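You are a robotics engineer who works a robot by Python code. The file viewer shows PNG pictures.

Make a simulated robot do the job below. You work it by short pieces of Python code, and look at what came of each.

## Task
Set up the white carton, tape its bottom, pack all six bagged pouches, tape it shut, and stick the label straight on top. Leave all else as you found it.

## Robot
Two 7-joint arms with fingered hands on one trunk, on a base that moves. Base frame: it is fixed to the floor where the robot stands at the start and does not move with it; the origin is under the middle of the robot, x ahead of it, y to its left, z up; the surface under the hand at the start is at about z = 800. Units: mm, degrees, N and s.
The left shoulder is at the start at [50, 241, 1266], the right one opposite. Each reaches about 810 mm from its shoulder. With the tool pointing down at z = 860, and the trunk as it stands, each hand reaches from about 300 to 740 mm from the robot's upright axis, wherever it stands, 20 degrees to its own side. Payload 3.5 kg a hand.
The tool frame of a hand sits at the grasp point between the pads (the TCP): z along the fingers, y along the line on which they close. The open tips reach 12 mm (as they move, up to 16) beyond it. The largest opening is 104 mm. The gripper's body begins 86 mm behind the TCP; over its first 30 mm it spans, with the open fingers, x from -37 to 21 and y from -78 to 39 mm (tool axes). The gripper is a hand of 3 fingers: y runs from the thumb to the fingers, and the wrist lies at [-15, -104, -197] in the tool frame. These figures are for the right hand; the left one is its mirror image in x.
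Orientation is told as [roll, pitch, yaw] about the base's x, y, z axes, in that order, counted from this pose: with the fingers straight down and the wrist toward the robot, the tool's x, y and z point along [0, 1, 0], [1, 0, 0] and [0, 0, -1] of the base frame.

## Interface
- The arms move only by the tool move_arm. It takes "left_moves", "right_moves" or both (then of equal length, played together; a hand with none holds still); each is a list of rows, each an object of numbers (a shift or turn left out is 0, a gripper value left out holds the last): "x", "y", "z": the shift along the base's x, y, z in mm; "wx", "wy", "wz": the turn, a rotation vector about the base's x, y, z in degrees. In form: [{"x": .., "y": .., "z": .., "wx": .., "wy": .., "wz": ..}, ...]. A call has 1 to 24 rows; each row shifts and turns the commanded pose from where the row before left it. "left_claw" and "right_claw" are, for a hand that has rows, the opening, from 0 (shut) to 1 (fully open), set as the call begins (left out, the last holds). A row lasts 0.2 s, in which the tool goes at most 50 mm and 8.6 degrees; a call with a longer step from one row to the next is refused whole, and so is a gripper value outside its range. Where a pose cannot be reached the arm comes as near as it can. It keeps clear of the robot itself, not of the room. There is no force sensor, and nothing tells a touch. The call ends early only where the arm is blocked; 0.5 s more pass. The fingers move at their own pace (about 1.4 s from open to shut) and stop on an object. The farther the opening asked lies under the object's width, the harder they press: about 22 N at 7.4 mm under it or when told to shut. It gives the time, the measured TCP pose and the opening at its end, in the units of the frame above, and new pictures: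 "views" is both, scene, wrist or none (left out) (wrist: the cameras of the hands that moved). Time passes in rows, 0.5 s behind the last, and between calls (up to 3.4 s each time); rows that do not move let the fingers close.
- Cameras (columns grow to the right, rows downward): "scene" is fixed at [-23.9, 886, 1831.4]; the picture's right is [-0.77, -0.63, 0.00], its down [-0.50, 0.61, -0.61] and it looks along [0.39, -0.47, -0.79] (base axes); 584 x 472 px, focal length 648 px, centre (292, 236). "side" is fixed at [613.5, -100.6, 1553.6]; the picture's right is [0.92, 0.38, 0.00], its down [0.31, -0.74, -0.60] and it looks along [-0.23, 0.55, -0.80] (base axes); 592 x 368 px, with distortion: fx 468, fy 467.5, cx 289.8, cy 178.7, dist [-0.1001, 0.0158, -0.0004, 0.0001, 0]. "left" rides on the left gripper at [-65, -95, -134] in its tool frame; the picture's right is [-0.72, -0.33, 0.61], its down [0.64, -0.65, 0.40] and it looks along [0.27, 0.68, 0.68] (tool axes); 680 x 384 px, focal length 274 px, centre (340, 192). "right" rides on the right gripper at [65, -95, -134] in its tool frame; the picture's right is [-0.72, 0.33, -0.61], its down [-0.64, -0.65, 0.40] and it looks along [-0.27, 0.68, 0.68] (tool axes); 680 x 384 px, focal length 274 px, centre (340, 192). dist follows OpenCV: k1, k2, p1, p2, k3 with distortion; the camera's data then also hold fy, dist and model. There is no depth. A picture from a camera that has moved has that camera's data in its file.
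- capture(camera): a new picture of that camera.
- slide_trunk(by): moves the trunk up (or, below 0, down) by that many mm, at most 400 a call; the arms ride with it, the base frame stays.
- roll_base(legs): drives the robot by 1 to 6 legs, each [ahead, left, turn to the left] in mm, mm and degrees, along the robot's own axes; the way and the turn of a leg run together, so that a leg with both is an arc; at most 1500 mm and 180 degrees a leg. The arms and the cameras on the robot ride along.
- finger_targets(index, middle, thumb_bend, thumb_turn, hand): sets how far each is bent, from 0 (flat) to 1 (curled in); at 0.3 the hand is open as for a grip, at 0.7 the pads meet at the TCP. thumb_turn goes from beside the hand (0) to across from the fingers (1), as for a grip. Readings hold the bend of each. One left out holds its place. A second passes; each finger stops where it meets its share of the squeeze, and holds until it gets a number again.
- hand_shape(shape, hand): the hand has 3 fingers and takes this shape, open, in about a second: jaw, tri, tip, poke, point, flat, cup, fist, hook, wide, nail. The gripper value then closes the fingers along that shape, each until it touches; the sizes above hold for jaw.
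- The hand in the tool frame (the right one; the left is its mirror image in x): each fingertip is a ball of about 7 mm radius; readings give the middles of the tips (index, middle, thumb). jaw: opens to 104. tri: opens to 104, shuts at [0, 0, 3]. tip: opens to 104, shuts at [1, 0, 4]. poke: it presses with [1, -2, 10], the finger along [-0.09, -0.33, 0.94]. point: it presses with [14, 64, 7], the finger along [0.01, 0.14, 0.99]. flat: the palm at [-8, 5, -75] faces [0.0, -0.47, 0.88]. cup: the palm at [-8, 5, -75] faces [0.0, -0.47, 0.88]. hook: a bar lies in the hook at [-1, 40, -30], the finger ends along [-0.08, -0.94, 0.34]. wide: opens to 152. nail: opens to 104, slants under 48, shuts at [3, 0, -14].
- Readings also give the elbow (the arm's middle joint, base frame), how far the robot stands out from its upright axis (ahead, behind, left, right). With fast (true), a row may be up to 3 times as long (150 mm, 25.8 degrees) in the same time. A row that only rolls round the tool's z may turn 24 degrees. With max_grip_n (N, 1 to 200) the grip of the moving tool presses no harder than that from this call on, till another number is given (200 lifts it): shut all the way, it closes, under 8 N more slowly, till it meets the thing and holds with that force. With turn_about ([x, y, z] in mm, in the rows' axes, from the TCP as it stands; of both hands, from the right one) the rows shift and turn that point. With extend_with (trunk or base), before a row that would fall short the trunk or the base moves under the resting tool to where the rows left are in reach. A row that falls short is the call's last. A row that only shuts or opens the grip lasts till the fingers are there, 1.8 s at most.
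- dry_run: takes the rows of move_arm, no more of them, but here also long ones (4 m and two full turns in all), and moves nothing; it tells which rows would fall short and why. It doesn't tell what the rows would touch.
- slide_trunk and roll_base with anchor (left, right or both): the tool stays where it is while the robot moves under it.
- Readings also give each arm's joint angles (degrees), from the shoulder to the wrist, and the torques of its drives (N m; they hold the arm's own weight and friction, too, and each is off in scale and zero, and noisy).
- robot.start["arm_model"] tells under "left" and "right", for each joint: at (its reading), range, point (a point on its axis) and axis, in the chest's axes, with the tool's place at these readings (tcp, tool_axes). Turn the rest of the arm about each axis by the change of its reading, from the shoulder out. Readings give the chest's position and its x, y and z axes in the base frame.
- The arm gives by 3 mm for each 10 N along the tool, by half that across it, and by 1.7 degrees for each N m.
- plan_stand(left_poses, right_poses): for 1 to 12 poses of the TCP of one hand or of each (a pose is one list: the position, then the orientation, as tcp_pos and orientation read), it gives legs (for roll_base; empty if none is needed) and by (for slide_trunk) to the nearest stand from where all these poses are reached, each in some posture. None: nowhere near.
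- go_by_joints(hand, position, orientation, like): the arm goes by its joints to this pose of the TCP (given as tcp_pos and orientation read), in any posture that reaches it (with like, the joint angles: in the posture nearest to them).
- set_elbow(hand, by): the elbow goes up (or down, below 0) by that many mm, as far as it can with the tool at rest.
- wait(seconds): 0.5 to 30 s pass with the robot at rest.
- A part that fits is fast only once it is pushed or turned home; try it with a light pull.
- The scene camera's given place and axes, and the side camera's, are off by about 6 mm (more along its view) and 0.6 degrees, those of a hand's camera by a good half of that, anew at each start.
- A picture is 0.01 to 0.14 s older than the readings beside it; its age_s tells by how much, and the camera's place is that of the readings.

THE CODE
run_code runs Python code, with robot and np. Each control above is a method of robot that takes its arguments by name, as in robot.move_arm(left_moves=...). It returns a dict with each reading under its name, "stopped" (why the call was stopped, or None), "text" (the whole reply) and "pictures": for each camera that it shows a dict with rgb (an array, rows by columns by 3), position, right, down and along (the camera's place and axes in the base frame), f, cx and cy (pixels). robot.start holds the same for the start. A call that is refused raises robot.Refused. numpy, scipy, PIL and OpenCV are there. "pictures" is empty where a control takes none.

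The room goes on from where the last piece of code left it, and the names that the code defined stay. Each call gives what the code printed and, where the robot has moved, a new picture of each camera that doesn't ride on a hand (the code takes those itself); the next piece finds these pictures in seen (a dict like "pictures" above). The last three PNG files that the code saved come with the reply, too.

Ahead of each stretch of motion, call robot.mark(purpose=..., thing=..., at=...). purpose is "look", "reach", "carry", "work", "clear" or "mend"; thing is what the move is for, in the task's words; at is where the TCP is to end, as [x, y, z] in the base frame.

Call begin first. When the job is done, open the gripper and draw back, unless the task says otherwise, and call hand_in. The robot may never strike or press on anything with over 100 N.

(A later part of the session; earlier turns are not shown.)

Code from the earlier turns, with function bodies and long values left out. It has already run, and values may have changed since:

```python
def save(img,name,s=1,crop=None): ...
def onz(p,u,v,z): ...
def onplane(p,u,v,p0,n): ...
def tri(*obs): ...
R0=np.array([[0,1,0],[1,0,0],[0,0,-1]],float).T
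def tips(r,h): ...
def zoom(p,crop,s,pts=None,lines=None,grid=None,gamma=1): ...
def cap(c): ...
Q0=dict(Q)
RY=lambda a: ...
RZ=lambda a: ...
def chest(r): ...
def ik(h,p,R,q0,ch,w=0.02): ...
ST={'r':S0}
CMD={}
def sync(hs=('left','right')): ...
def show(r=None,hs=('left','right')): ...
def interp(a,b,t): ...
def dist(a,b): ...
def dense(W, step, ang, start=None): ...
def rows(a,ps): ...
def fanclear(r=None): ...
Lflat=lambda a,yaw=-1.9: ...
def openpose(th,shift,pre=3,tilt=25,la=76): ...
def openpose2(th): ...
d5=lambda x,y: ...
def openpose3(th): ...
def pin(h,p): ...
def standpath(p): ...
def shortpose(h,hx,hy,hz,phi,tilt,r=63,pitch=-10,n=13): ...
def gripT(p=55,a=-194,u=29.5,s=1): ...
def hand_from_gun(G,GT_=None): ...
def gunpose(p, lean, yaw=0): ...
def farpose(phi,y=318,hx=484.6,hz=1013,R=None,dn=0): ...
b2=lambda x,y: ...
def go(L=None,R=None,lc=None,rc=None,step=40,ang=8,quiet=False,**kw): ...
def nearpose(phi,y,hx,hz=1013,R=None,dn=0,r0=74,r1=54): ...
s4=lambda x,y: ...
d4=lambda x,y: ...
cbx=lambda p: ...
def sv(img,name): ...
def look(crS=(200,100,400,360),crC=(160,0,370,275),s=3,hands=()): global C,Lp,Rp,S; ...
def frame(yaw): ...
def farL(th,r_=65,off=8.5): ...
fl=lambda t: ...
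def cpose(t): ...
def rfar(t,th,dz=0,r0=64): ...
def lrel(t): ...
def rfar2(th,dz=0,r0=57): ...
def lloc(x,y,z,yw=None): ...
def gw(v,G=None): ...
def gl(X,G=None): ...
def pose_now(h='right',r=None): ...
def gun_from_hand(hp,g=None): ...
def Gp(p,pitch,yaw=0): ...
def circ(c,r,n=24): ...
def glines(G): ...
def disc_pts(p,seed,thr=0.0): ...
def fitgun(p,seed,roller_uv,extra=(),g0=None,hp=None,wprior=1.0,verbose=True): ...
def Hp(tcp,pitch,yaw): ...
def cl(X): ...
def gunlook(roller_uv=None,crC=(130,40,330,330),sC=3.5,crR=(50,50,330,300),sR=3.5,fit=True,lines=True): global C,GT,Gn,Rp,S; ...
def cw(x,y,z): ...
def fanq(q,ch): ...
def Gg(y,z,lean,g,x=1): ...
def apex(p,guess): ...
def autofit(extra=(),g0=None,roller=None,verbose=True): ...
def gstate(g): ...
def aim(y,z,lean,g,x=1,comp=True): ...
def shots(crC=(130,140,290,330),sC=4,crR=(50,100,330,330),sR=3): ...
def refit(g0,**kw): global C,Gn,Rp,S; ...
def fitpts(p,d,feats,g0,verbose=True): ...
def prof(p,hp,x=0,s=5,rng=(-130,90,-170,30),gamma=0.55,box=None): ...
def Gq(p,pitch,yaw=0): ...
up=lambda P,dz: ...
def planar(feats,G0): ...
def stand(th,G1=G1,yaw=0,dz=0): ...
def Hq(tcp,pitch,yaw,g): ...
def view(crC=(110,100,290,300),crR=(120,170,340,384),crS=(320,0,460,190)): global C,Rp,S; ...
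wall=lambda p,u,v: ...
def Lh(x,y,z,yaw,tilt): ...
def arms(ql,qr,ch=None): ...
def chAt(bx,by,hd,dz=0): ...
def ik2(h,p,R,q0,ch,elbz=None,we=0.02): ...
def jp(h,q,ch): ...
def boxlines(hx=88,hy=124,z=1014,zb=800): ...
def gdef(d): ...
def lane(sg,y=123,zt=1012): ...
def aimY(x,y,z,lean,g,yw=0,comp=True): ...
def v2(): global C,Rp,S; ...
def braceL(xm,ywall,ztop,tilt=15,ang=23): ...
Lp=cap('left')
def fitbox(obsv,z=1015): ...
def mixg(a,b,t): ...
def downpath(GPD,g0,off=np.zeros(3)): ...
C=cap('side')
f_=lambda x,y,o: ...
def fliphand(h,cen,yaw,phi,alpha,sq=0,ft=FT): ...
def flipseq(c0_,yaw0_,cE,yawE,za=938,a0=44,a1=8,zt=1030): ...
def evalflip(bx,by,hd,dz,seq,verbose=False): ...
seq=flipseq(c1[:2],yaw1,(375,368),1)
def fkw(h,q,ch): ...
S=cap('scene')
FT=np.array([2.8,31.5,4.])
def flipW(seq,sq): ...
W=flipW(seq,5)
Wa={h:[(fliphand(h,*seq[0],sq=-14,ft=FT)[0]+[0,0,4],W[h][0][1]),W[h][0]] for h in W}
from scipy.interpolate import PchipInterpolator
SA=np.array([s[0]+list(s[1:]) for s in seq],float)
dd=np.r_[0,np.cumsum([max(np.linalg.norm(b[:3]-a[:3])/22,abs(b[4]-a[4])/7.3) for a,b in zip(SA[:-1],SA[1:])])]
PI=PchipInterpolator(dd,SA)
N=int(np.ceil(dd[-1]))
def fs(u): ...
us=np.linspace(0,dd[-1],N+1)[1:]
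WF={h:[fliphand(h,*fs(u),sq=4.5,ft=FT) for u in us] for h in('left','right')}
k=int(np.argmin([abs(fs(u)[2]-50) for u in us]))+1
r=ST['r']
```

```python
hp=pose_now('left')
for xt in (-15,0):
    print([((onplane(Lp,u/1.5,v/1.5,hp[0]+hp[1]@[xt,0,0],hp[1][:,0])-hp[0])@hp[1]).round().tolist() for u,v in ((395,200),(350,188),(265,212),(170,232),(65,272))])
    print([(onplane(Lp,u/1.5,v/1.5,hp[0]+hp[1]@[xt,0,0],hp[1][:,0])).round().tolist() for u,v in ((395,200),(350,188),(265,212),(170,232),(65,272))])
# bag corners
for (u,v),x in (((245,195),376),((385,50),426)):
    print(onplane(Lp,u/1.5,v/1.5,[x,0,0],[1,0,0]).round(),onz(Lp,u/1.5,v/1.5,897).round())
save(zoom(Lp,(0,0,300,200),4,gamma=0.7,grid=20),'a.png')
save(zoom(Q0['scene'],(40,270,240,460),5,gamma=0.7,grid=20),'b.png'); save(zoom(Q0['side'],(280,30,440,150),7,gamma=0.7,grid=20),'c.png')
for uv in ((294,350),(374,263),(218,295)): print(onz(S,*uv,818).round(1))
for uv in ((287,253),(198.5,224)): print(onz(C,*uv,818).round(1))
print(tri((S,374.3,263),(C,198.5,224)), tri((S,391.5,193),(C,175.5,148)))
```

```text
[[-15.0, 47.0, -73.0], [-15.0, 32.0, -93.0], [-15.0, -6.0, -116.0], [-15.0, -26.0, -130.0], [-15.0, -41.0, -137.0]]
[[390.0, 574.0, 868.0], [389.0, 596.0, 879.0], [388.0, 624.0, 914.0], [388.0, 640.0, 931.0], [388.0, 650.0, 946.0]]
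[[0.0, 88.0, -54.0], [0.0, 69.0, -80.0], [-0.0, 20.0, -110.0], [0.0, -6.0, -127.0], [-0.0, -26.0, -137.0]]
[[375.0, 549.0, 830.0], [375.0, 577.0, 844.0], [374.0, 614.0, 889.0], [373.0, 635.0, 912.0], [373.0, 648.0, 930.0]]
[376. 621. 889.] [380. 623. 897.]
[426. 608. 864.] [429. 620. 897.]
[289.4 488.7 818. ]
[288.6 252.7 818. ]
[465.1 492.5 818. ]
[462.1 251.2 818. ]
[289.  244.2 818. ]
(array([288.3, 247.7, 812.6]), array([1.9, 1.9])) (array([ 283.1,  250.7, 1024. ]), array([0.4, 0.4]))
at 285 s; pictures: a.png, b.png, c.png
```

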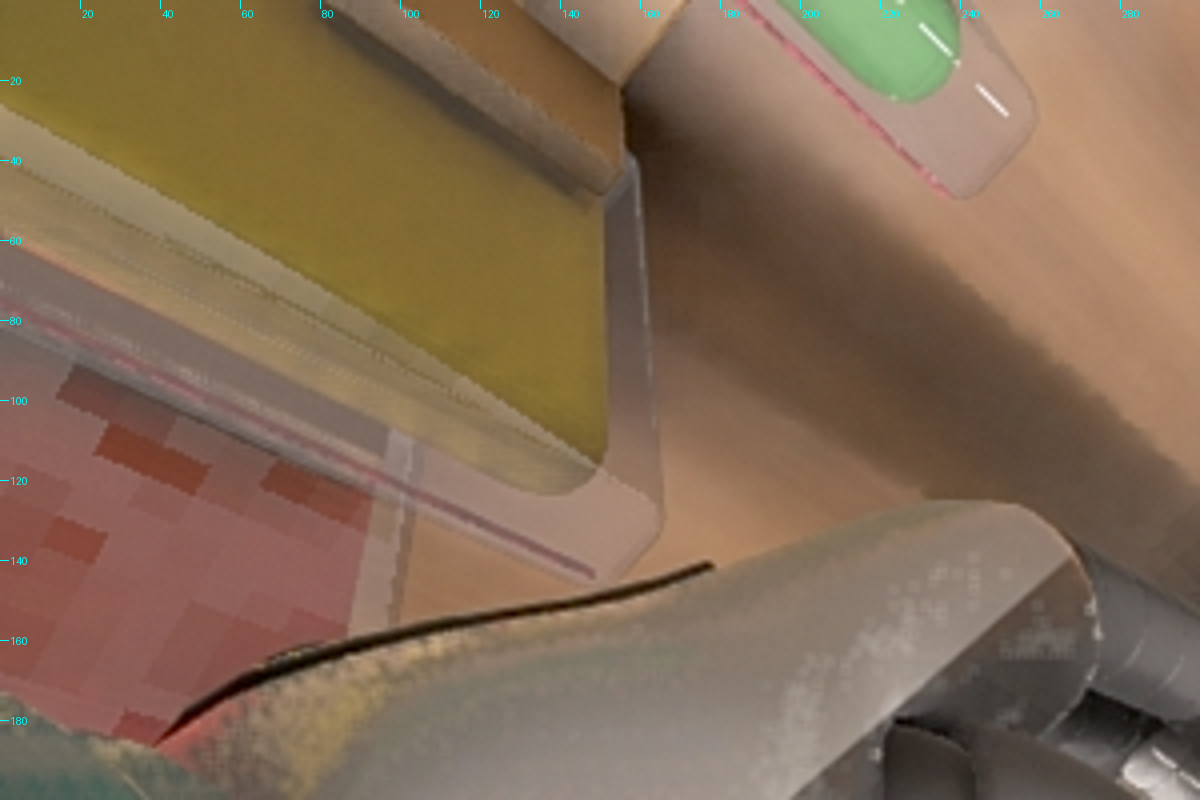

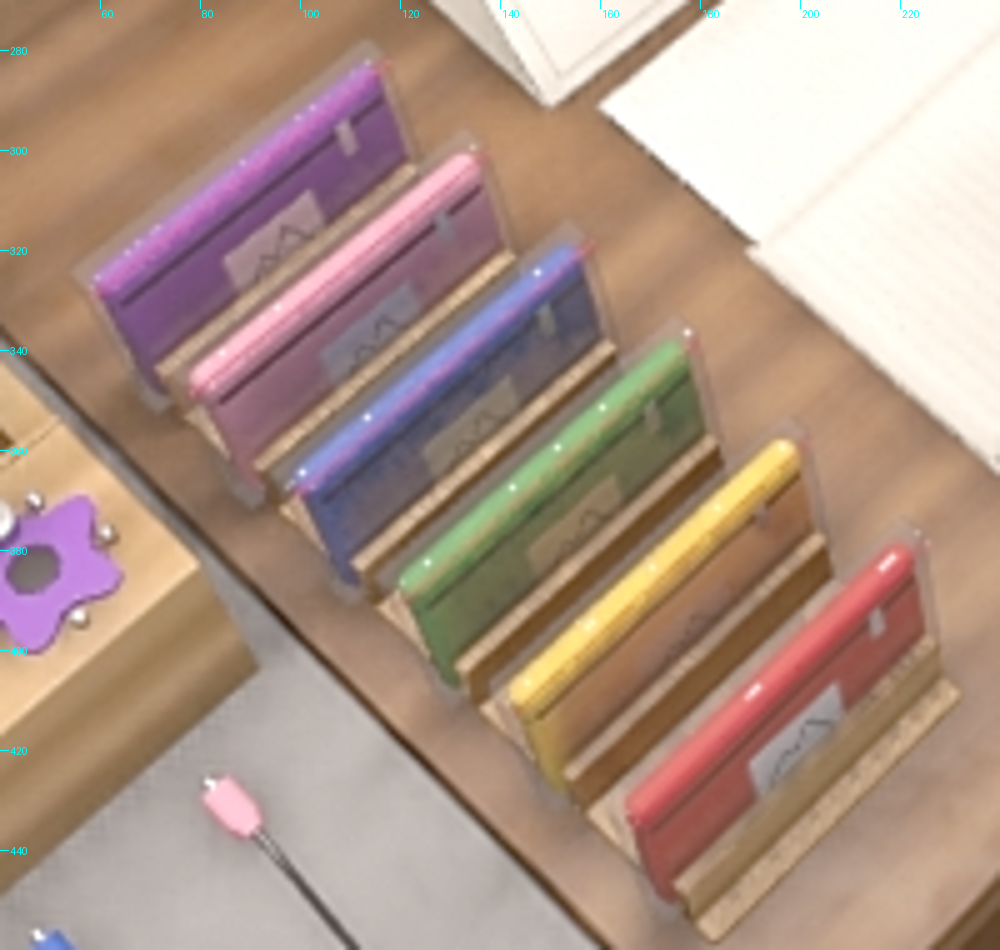

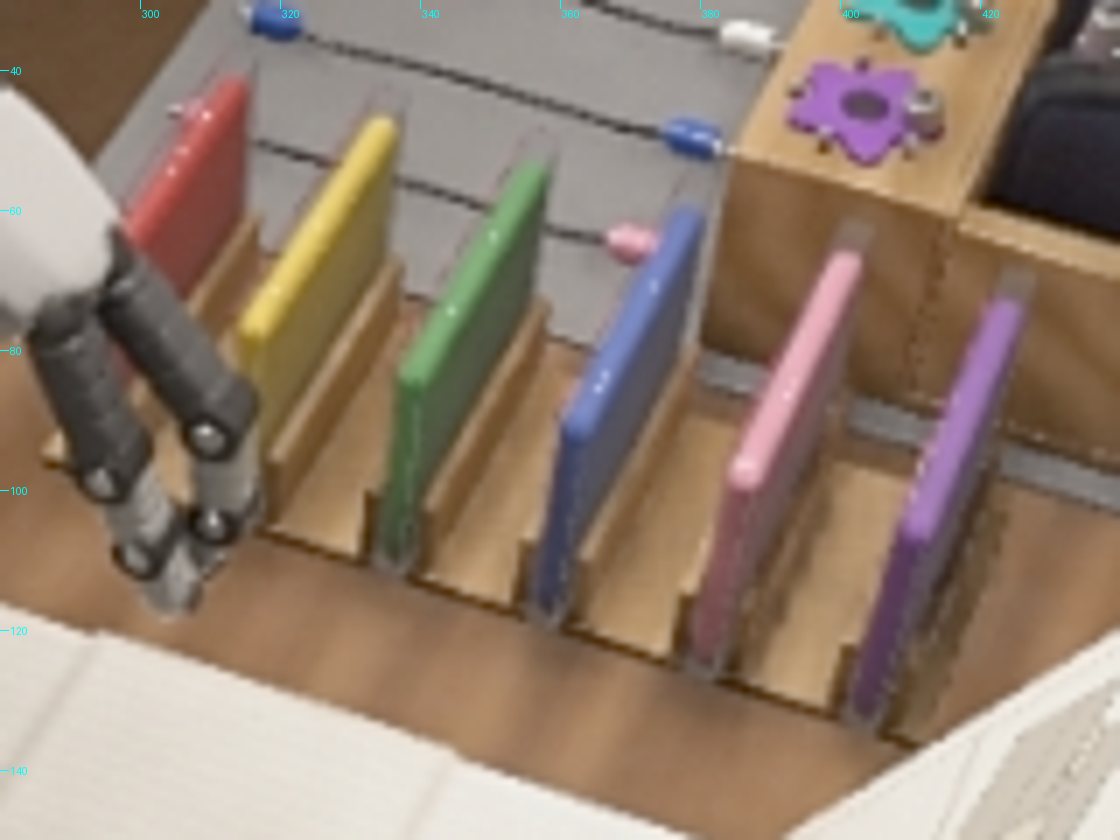

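```python
Wd={h:[fliphand(h,[375,363,890],1,180,4,sq=4.5,ft=FT),fliphand(h,[375,360,883],1,180,3,sq=4.5,ft=FT)] for h in('left','right')}
robot.mark(purpose="carry",thing="carton",at=Wd['right'][-1][0].round().tolist())
go(L=Wd['left'],R=Wd['right'],step=[10,5]); print(fanclear())
S=cap('scene');C=cap('side');Lp=cap('left')
save(zoom(S,(200,130,400,370),4,grid=10),'a.png');save(zoom(C,(160,40,350,270),4,grid=10),'b.png');save(zoom(Lp,(0,0,560,384),2,gamma=0.7),'c.png')
```

```text
t 286.5 stopped: None base [-32.6, 391.9, -0.0] chest [3.8, 389.9, 1228.5]
  left [376.6 496.8 911.5] [177.4, 88.1, -91.5] gap 49.1 bend [0.51, 0.52, 0.5, 1.0] err [ 1.1  5.6 -2.7] [1.1 0.1 0.1] 
    q [33.6, 52.0, -49.7, 103.1, 104.3, -53.7, 110.7] tq [8.03, -0.29, 3.97, 6.41, 1.52, 0.51, -0.3] elb [133.1, 854.2, 1053.5]
  right [380.3 225.7 911.6] [177.0, 88.1, 87.6] gap 50.2 bend [0.5, 0.51, 0.52, 1.0] err [ 0.2 -3.2 -2.6] [-1.1 -0.1 -0.4] 
    q [39.8, 60.9, -57.9, 98.0, 120.1, -54.4, 95.9] tq [9.67, 0.89, 4.04, 6.2, 1.74, 0.03, -0.16] elb [132.2, -102.1, 1094.5]
90
at 287 s; pictures: scene, side, a.png, b.png, c.png
```

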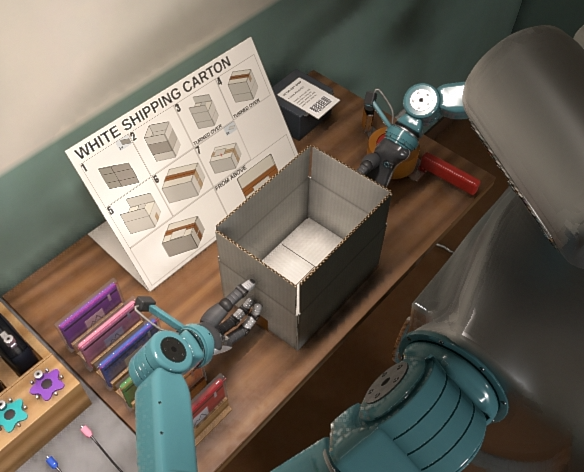

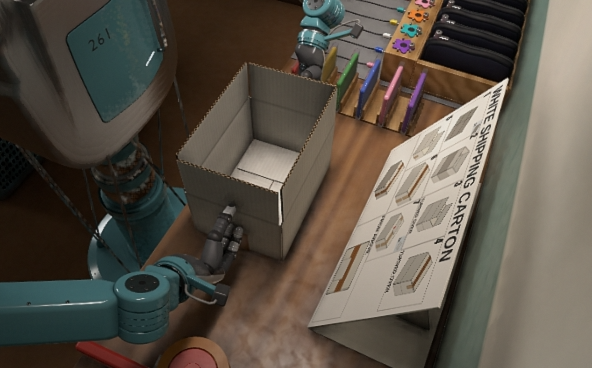

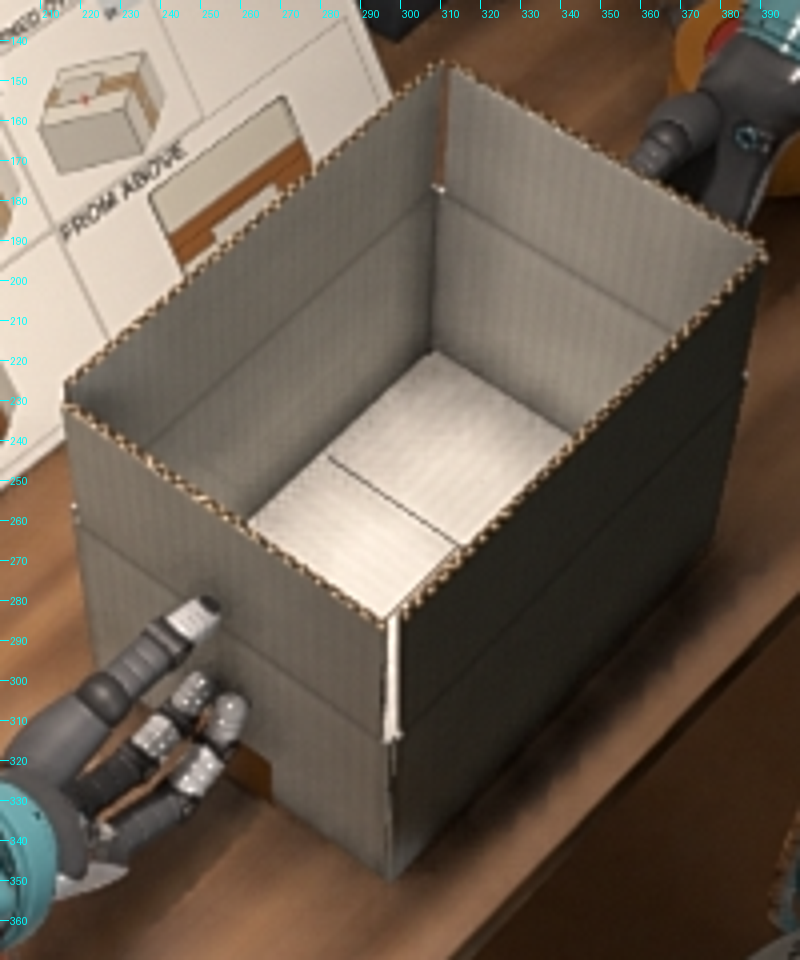

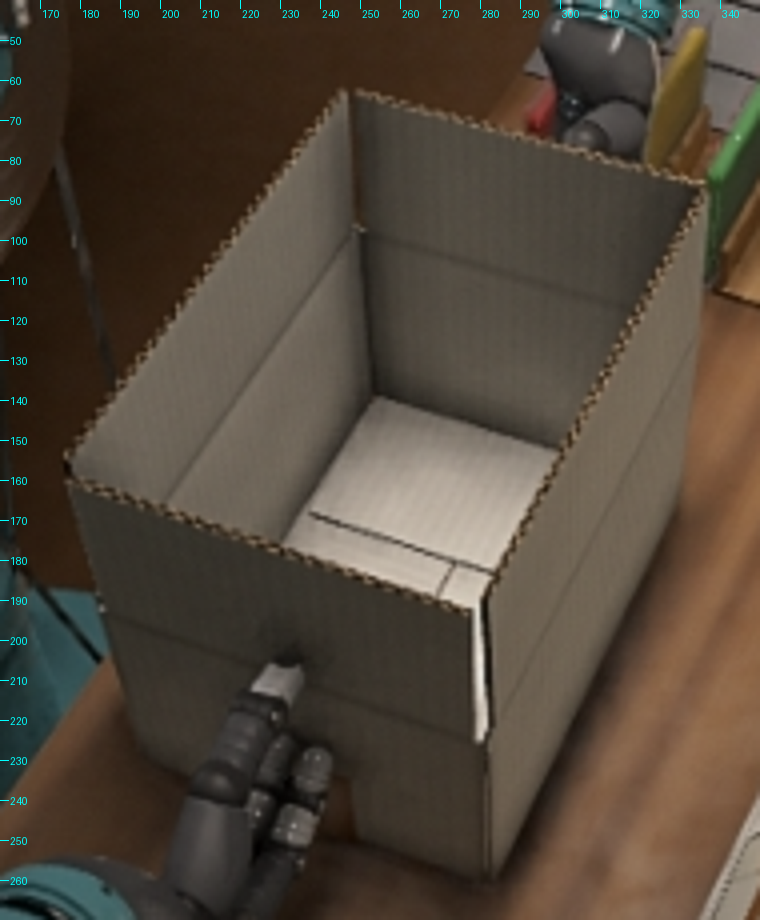

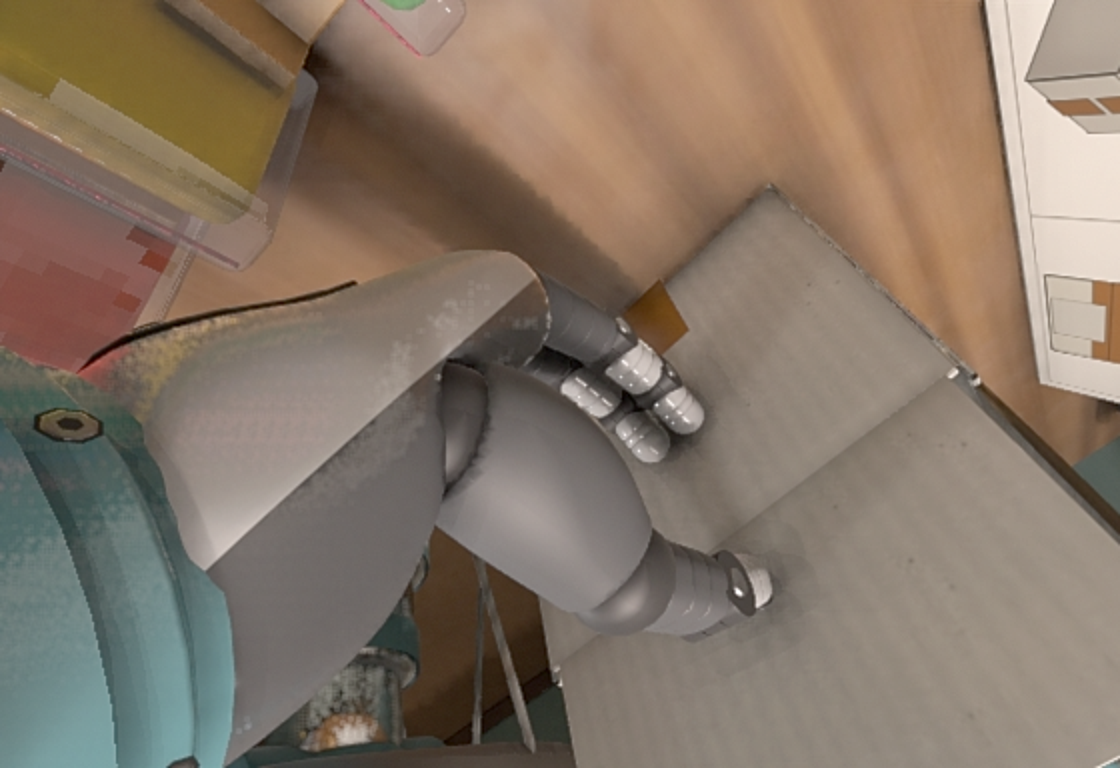

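```python
Wd={h:[fliphand(h,[375,360,882],1,180,3,sq=-1,ft=FT),fliphand(h,[375,360,892],1,180,4,sq=-9,ft=FT)] for h in('left','right')}
robot.mark(purpose="clear",thing="carton",at=(Wd['right'][-1][0]+[0,0,100]).round().tolist())
go(L=Wd['left'],R=Wd['right'],step=[10,15],quiet=True); print(fanclear())
r=robot.slide_trunk(by=100); ST['r']=r; sync(); show(); print(fanclear())
S=cap('scene');C=cap('side');Lp=cap('left')
save(zoom(S,(200,130,400,370),4,grid=10),'a.png');save(zoom(C,(160,40,350,270),4,grid=10),'b.png');save(zoom(Lp,(0,0,560,384),2,gamma=0.7),'c.png')
```

```text
89
t 289.3 stopped: None base [-32.5, 391.9, -0.0] chest [-18.0, 389.2, 1327.9]
  left [ 375.2  505.4 1021. ] [178.1, 86.2, -90.9] gap 50.2 bend [0.5, 0.51, 0.5, 1.0] err [0. 0. 0.] [0. 0. 0.] 
    q [26.7, 46.9, -39.4, 98.6, 103.0, -62.0, 108.9] tq [9.16, 6.3, 5.44, 3.79, 0.64, 0.28, -0.09] elb [110.1, 838.2, 1137.5]
  right [ 380.5  217.8 1022.2] [177.7, 86.1, 88.6] gap 50.2 bend [0.51, 0.51, 0.52, 1.0] err [0. 0. 0.] [0. 0. 0.] 
    q [28.1, 53.4, -39.9, 92.4, 113.4, -66.1, 97.7] tq [9.93, 5.99, 4.51, 2.86, 0.65, 0.17, -0.01] elb [109.9, -79.6, 1160.1]
136
at 289 s; pictures: scene, side, a.png, b.png, c.png
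```

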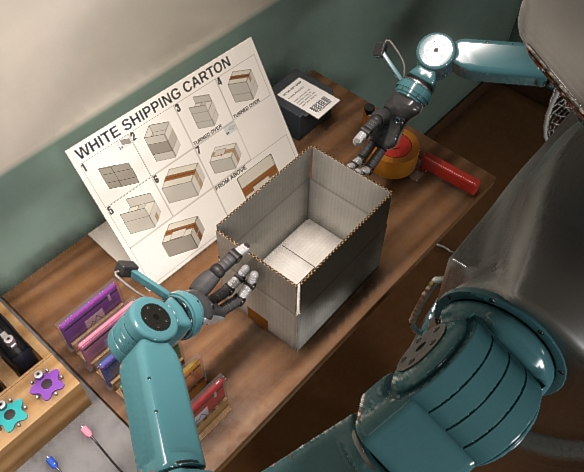

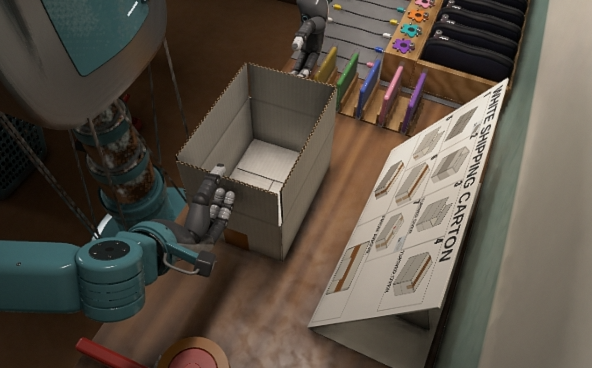

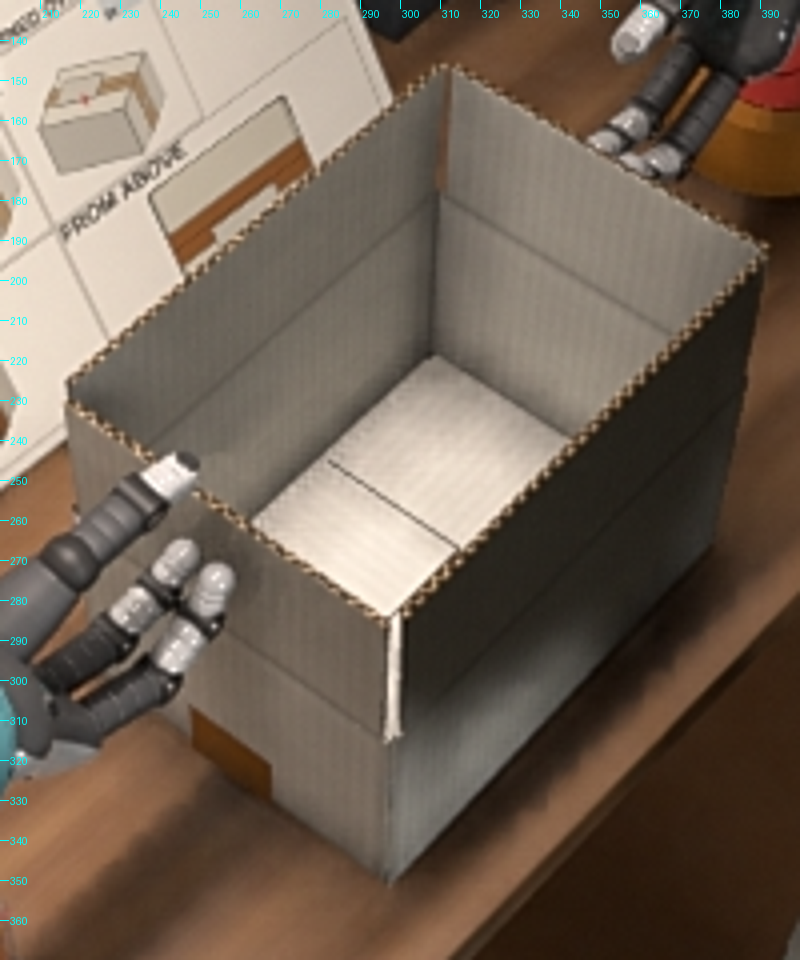

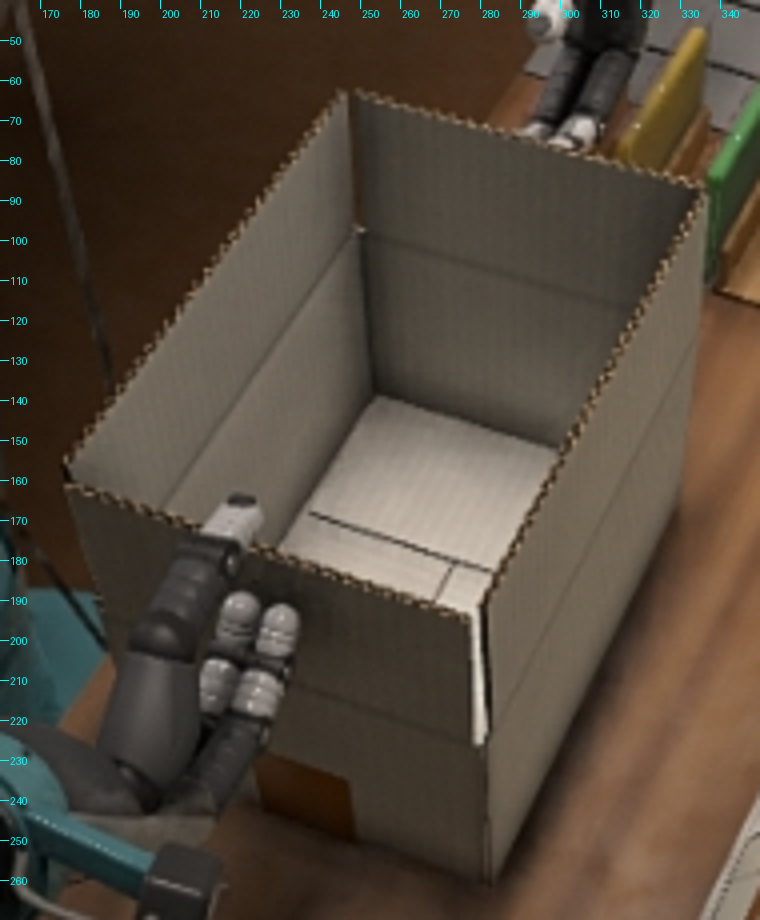

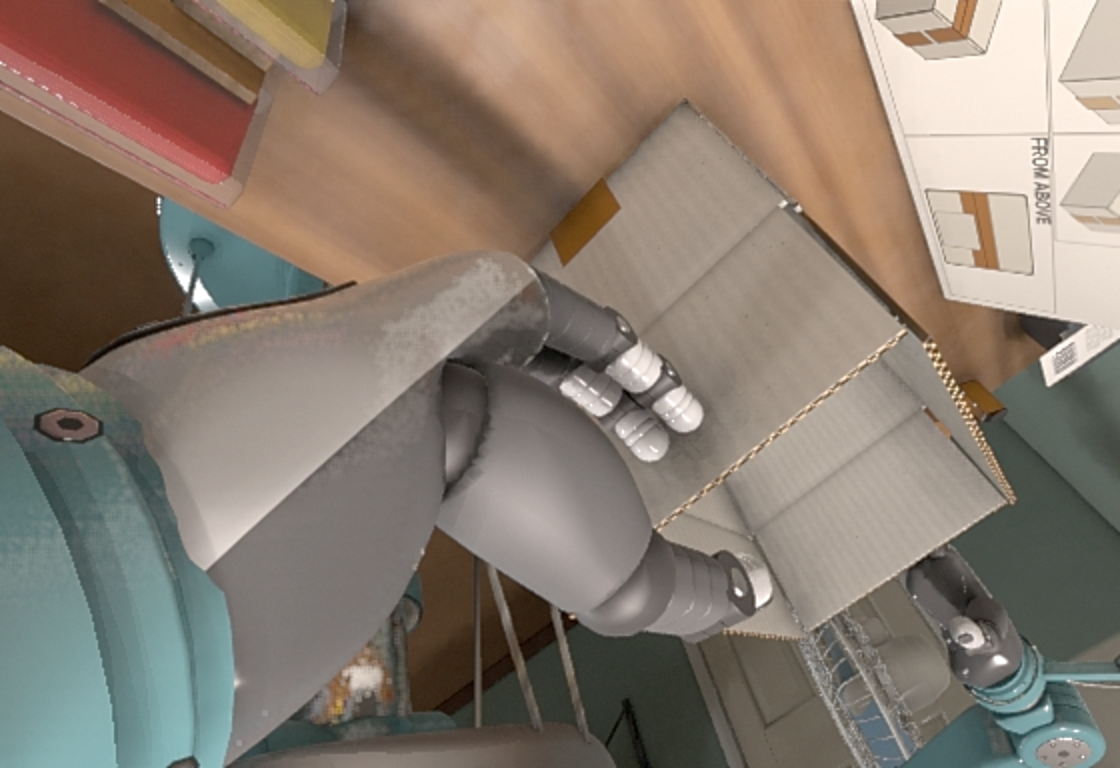

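```python
obsv=[(S,(216.5,228),(86.5,121)),(S,(311.5,146),(86.5,-121)),(S,(391.5,192),(-86.5,-121)),(S,(297.5,284),(-86.5,121)),(C,(247,62.5),(-86.5,121)),(C,(337,87),(86.5,121)),(C,(176,158),(-86.5,-121)),(C,(279.5,191),(86.5,-121))]
x=fitbox(obsv,1012); c1=np.array([x[0],x[1],0]); yaw1=x[2]; Rc=RZ(yaw1)
PO_=[(325.8,682.6),(377.4,681),(428.5,679.2),(479.6,677.5),(532,675.5),(583.2,673.5)]
def HL(p,yaw,th): return (np.array(p,float),RZ(yaw)@RY(th)@R0)
print((RY(30)@R0)[:,2])
def pickpose(i,dz=0): return HL([PO_[i][0],PO_[i][1],880+dz],-2.3,0)
def slot(i): return ((-26,22) if i%2==0 else (66,30))
def placepose(i,dz=0):
    y,th=slot(i); return HL(cw(0,y,806+13*(i//2)+74*np.cos(np.radians(th))+6*np.sin(np.radians(th))+3+dz),yaw1-90,th)
def carry(i):
    px,py=PO_[i]; y,th=slot(i); pl=placepose(i)
    return [pickpose(i,45),HL([px+(385-px)*0.15,py-10,1010],-10,2),HL([px+(385-px)*0.55,600,1095],-42,12),HL([378+(px-378)*0.12,(pl[0][1]+600)/2-12,1112],-75,th-4),HL([pl[0][0],pl[0][1],1090],yaw1-90,th),placepose(i,25),pl]
def back_(i):
    px,py=PO_[i+1]; pl=placepose(i); y,th=slot(i); p=pl[0]-pl[1][:,2]*26
    return [(p,pl[1]),(np.r_[p[:2],1025],pl[1]),HL([378+(px-378)*0.2,(p[1]+600)/2,1062],-72,th*0.7),HL([px+(385-px)*0.35,610,1030],-35,8),HL([px,py-5,960],-6,0),pickpose(i+1,30),pickpose(i+1)]
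ch=chest(ST['r'])
first=[interp(CMD['left'],HL([340,640,1010],-10,0),0.5),HL([330,672,965],-4,0),pickpose(0,30),pickpose(0)]; first[0]=(np.array([360,575,1050.]),first[0][1])
q=np.array(ST['r']['left_joint angles']); allw=list(first)
for i in range(6): allw+=carry(i)+(back_(i) if i<5 else [])
for P_ in dense({'left':allw},45,8)['left']:
    q,e=ik('left',*P_,q,ch)
    if e>1 or any(np.allclose(P_[0],w[0]) for w in first+carry(0)+[pickpose(5)]+carry(5)): print(P_[0].round(),q.round(),'%.1f'%e,*jp('left',q,ch))
```

```text
[373.6 361.2  -0.5] [[2.6, 1.3], [3.0, -3.3], [-3.1, 1.3], [-6.3, 4.5], [-2.4, 1.9], [1.3, 0.4], [-0.1, -0.6], [5.2, -5.5]]
[-0.5  0.  -0.9]
[ 360.  575. 1050.] [ 48.  58. -52. 113.  81. -75.  83.] 0.0 [ 139.  875. 1215.] [ 353.  696. 1238.]
[330. 672. 965.] [ 36.  74. -67. 133.  22. -59.  69.] 0.0 [  70.  912. 1241.] [ 227.  694. 1162.]
[326. 683. 910.] [ 30.  71. -69. 125.  12. -53.  74.] 0.0 [  66.  905. 1219.] [ 222.  702. 1107.]
[326. 683. 880.] [ 27.  67. -70. 120.   8. -51.  75.] 0.0 [  67.  898. 1203.] [ 222.  702. 1077.]
[326. 683. 925.] [ 31.  72. -68. 127.  15. -55.  73.] 0.0 [  65.  909. 1227.] [ 222.  702. 1122.]
[ 335.  673. 1010.] [ 42.  77. -63. 135.  38. -59.  57.] 0.0 [  69.  918. 1264.] [ 241.  704. 1211.]
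[ 358.  600. 1095.] [ 67.  59. -63. 124.  74. -77.  19.] 0.0 [ 163.  877. 1261.] [ 323.  652. 1310.]
[ 372.  456. 1112.] [ 85.  29. -79. 105.  85. -79.  -1.] 0.0 [ 275.  755. 1293.] [ 376.  497. 1332.]
[ 373.  335. 1090.] [ 88.   4. -87.  83.  89. -77. -13.] 0.0 [ 303.  624. 1305.] [ 389.  358. 1312.]
[373. 335. 905.] [ 68.   0. -95.  68.  74. -63. -22.] 0.0 [ 275.  603. 1200.] [ 389.  358. 1127.]
[373. 335. 880.] [ 65.  -1. -94.  63.  72. -61. -25.] 0.0 [ 266.  596. 1184.] [ 389.  358. 1102.]
[ 374.  427. 1090.] [ 94.  15. -94.  93.  92. -80. -14.] 0.0 [ 299.  683. 1329.] [ 389.  419. 1313.]
[ 373.  335. 1090.] [ 89.   4. -88.  83.  90. -76. -13.] 0.0 [ 303.  625. 1310.] [ 389.  358. 1312.]
[ 374.  427. 1090.] [ 94.  15. -94.  93.  92. -80. -14.] 0.0 [ 299.  683. 1330.] [ 389.  419. 1313.]
[ 373.  335. 1090.] [ 90.   4. -89.  83.  90. -76. -13.] 0.0 [ 303.  625. 1310.] [ 389.  358. 1312.]
[583. 674. 880.] [ 60.  32. -78.  54.  50. -36.  33.] 0.0 [ 232.  766. 1185.] [ 479.  693. 1077.]
[583. 674. 925.] [ 63.  36. -77.  63.  49. -43.  36.] 0.0 [ 229.  787. 1203.] [ 479.  693. 1122.]
[ 553.  664. 1010.] [ 69.  46. -75.  81.  57. -54.  30.] 0.0 [ 215.  826. 1241.] [ 460.  695. 1211.]
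[ 474.  600. 1095.] [ 80.  46. -74.  94.  80. -72.   4.] 0.0 [ 224.  830. 1282.] [ 439.  652. 1310.]
[ 403.  502. 1112.] [ 92.  30. -87.  96.  91. -82.  -9.] 0.0 [ 277.  755. 1323.] [ 415.  513. 1335.]
[ 374.  427. 1090.] [ 94.  15. -94.  93.  92. -80. -14.] 0.0 [ 299.  683. 1330.] [ 389.  419. 1313.]
[374. 427. 927.] [  75.   12. -100.   82.   76.  -68.  -18.] 0.0 [ 286.  666. 1231.] [ 389.  419. 1150.]
[374. 427. 902.] [ 72.  11. -99.  79.  74. -67. -20.] 0.0 [ 280.  661. 1213.] [ 389.  419. 1125.]
at 289 s; pictures: none, as the robot has not moved
```

```python
Wr=[fliphand('right',[375,360,z],0,ph,al,sq=sq,ft=FT) for z,ph,al,sq in((1025,150,14,-30),(1040,90,28,-42),(1045,45,34,-45),(1045,0,36,-45))]
Wl=[interp(CMD['left'],first[0],0.45),first[0],first[1],first[2]]
q=np.array(ST['r']['right_joint angles'])
for P_ in Wr: q,e=ik('right',*P_,q,ch); print(P_[0].round(),q.round(),e.round(1),fanq(q,ch))
print(robot.dry_run(left_moves=rows(CMD['left'],Wl),right_moves=rows(CMD['right'],Wr))['text'])
robot.mark(purpose="reach",thing="red pouch",at=pickpose(0)[0].round().tolist())
go(L=Wl,R=Wr,lc=0.2,step=45,ang=8.5); print(fanclear())
def lookL(lines=None,pts=None):
    global S,C,Lp
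    S=cap('scene');C=cap('side');Lp=cap('left')
    save(zoom(C,(160,0,450,270),3.5,grid=20,gamma=0.8),'b.png');save(zoom(Lp,(120,40,600,384),2.2,gamma=0.7,lines=lines,pts=pts),'c.png');save(zoom(S,(40,130,400,472),3,gamma=0.8),'a.png')
def plines(i): x,y=PO_[i]; return [[np.array([x,y,890])+RZ(-2.3)@[0,s*60,0] for s in(-1,1)],[np.array([x,y,890]),np.array([x,y,810])]]
lookL(plines(0)+plines(1),pts=tips(ST['r'],'left'))
```

```text
[ 363.  188. 1052.] [  9.  50. -17.  95. 120. -63.  63.] 0.0 (127, array([  50.5,  -78.1, 1131.8]), array([ 322.9,  -28.2, 1091.1]))
[ 349.  170. 1043.] [ 13.  33.  -5.  73. 125. -86.  -7.] 0.0 (135, array([  77.8,  -14.9, 1083.2]), array([ 349.5,  -53.6, 1027.8]))
[ 356.  164. 1030.] [ 22.  32.  -7.  64. 124. -96. -51.] 0.0 (146, array([ 114.1,   -6.6, 1091.7]), array([ 383.6,  -57.9, 1036.2]))
[ 372.  163. 1022.] [ 22.  33.  -7.  67. 124. -97. -94.] 0.0 (145, array([ 114.6,  -10.9, 1094.8]), array([ 387.4,  -57.8, 1053.3]))
every row is in reach
left fingertips at the last pose, as now bent (base frame): [[358.0, 675.0, 907.0], [359.0, 692.0, 907.0], [293.0, 684.0, 908.0]]
right fingertips at the last pose, as now bent (base frame): [[365.0, 185.0, 1047.0], [382.0, 185.0, 1047.0], [371.0, 146.0, 995.0]]
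t 295.4 stopped: None base [-32.6, 391.9, -0.0] chest [-18.3, 389.2, 1328.0]
  left [326.7 681.3 909.1] [0.2, 0.1, -2.3] gap 30.7 bend [0.58, 0.59, 0.57, 1.0] err [ 0.9 -1.3 -0.9] [ 0.2  0.1 -0. ] 
    q [20.5, 68.8, -58.3, 125.0, 13.3, -54.7, 69.4] tq [5.37, 7.47, 4.86, 3.04, -0.45, 0.27, -0.05] elb [56.3, 906.0, 1206.4]
  right [ 371.3  163.2 1022. ] [-0.3, -53.8, 90.0] gap 50.2 bend [0.51, 0.51, 0.52, 1.0] err [-0.9 -0.   0.1] [-0.2 -0.2 -0.2] 
    q [21.2, 29.4, -0.6, 68.1, 118.5, -99.6, -91.3] tq [9.11, 4.81, 2.39, 3.92, 0.83, 0.05, 0.13] elb [112.2, 3.2, 1087.0]
150
at 295 s; pictures: scene, side, b.png, c.png, a.png
```

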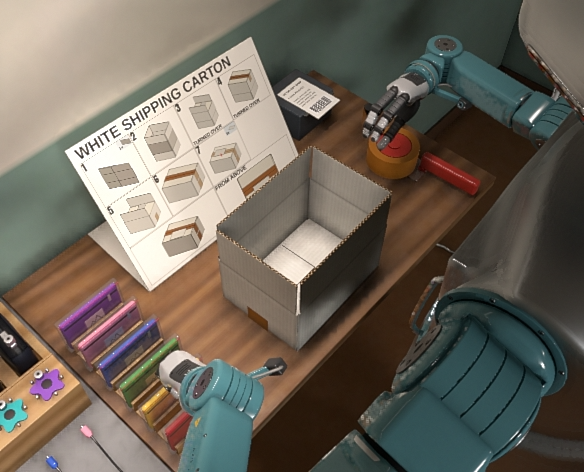

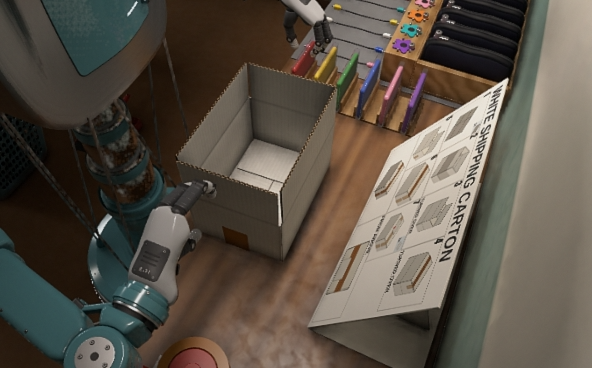

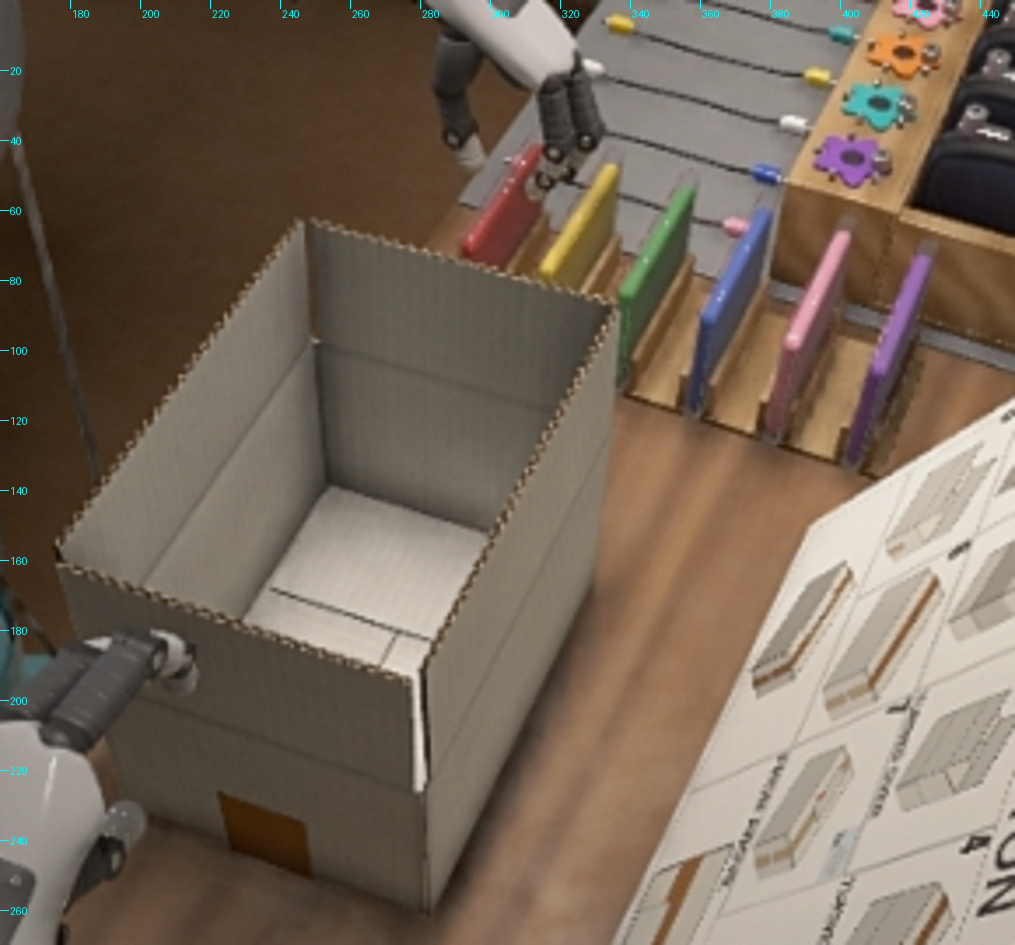

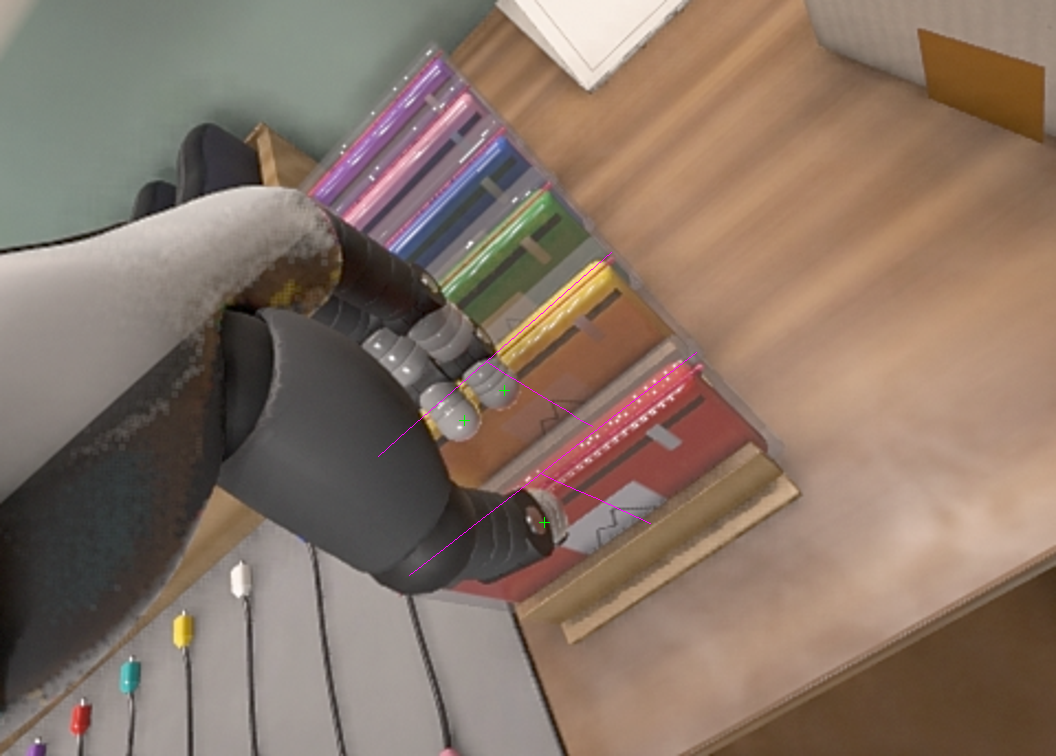

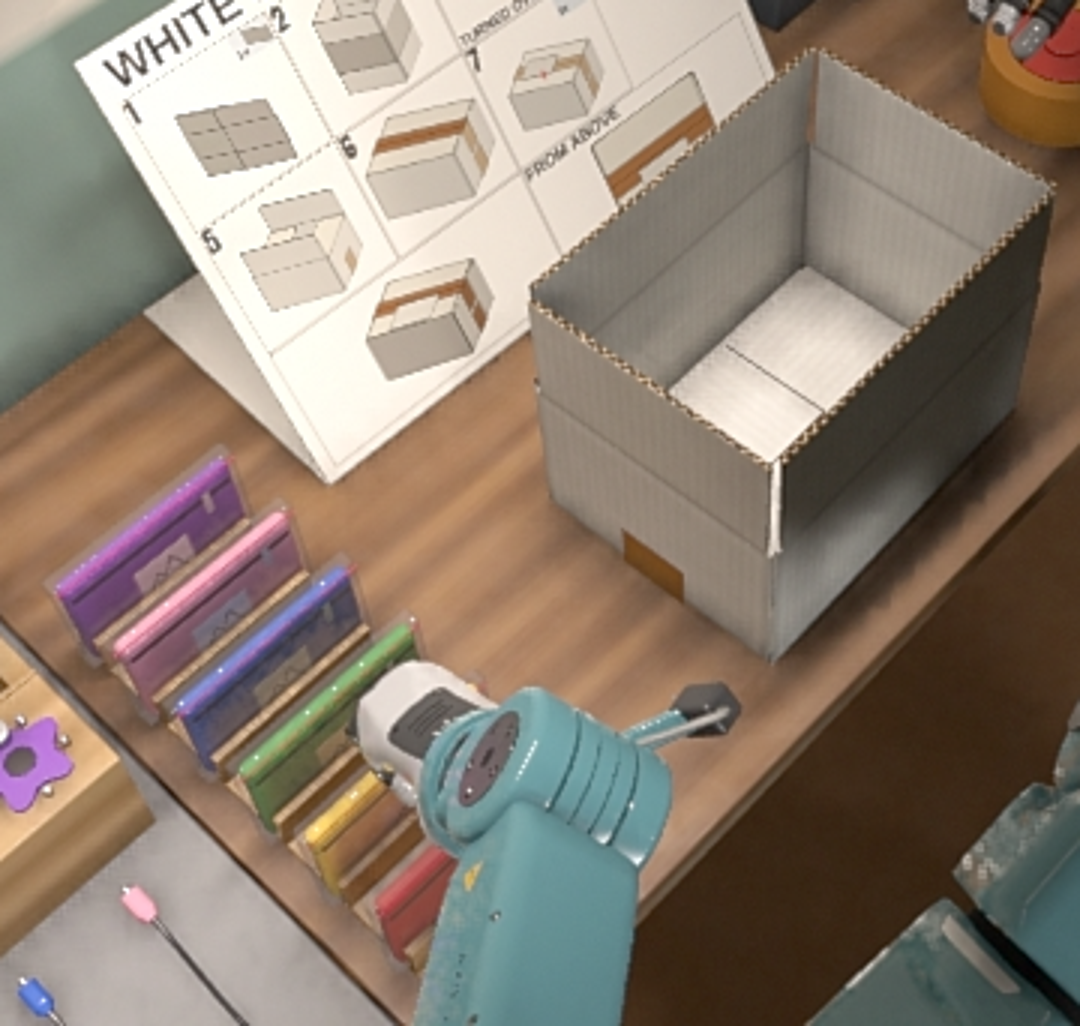

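```python
def pickpose(i,dz=0): return HL([PO_[i][0]-1.5,PO_[i][1],880+dz],-2.3,0)
def grab(i):
    r=robot.move_arm(left_moves=[{}],left_claw=0,max_grip_n=12); ST['r']=r
    print('gap',r['left_finger_gap'],r['left_bend'],r['left_fingertips'])
go(L=[pickpose(0)],lc=0.165,step=15,quiet=True); grab(0)
robot.mark(purpose="carry",thing="red pouch",at=placepose(0)[0].round().tolist())
cr=carry(0); go(L=cr[:2],step=[25,45])
lookL()
```

```text
gap 8.6 [0.69, 0.69, 0.65, 1.0] [[-5.5, 7.5, 4.3], [10.6, 9.2, 4.3], [-0.7, -14.3, 2.7]]
t 299.2 stopped: None base [-32.6, 391.9, -0.0] chest [-18.3, 389.2, 1328.0]
  left [ 337.1  671.6 1009.7] [0.3, 2.3, -10.3] gap 7.4 bend [0.7, 0.69, 0.65, 1.0] err [ 2.4 -1.  -0.3] [ 0.3  0.2 -0.3] 
    q [32.7, 74.7, -51.9, 134.8, 38.0, -62.0, 53.7] tq [6.67, 7.99, 5.83, 2.01, -0.31, 0.45, -0.1] elb [65.5, 916.1, 1247.4]
at 299 s; pictures: scene, side, b.png, c.png, a.png
```

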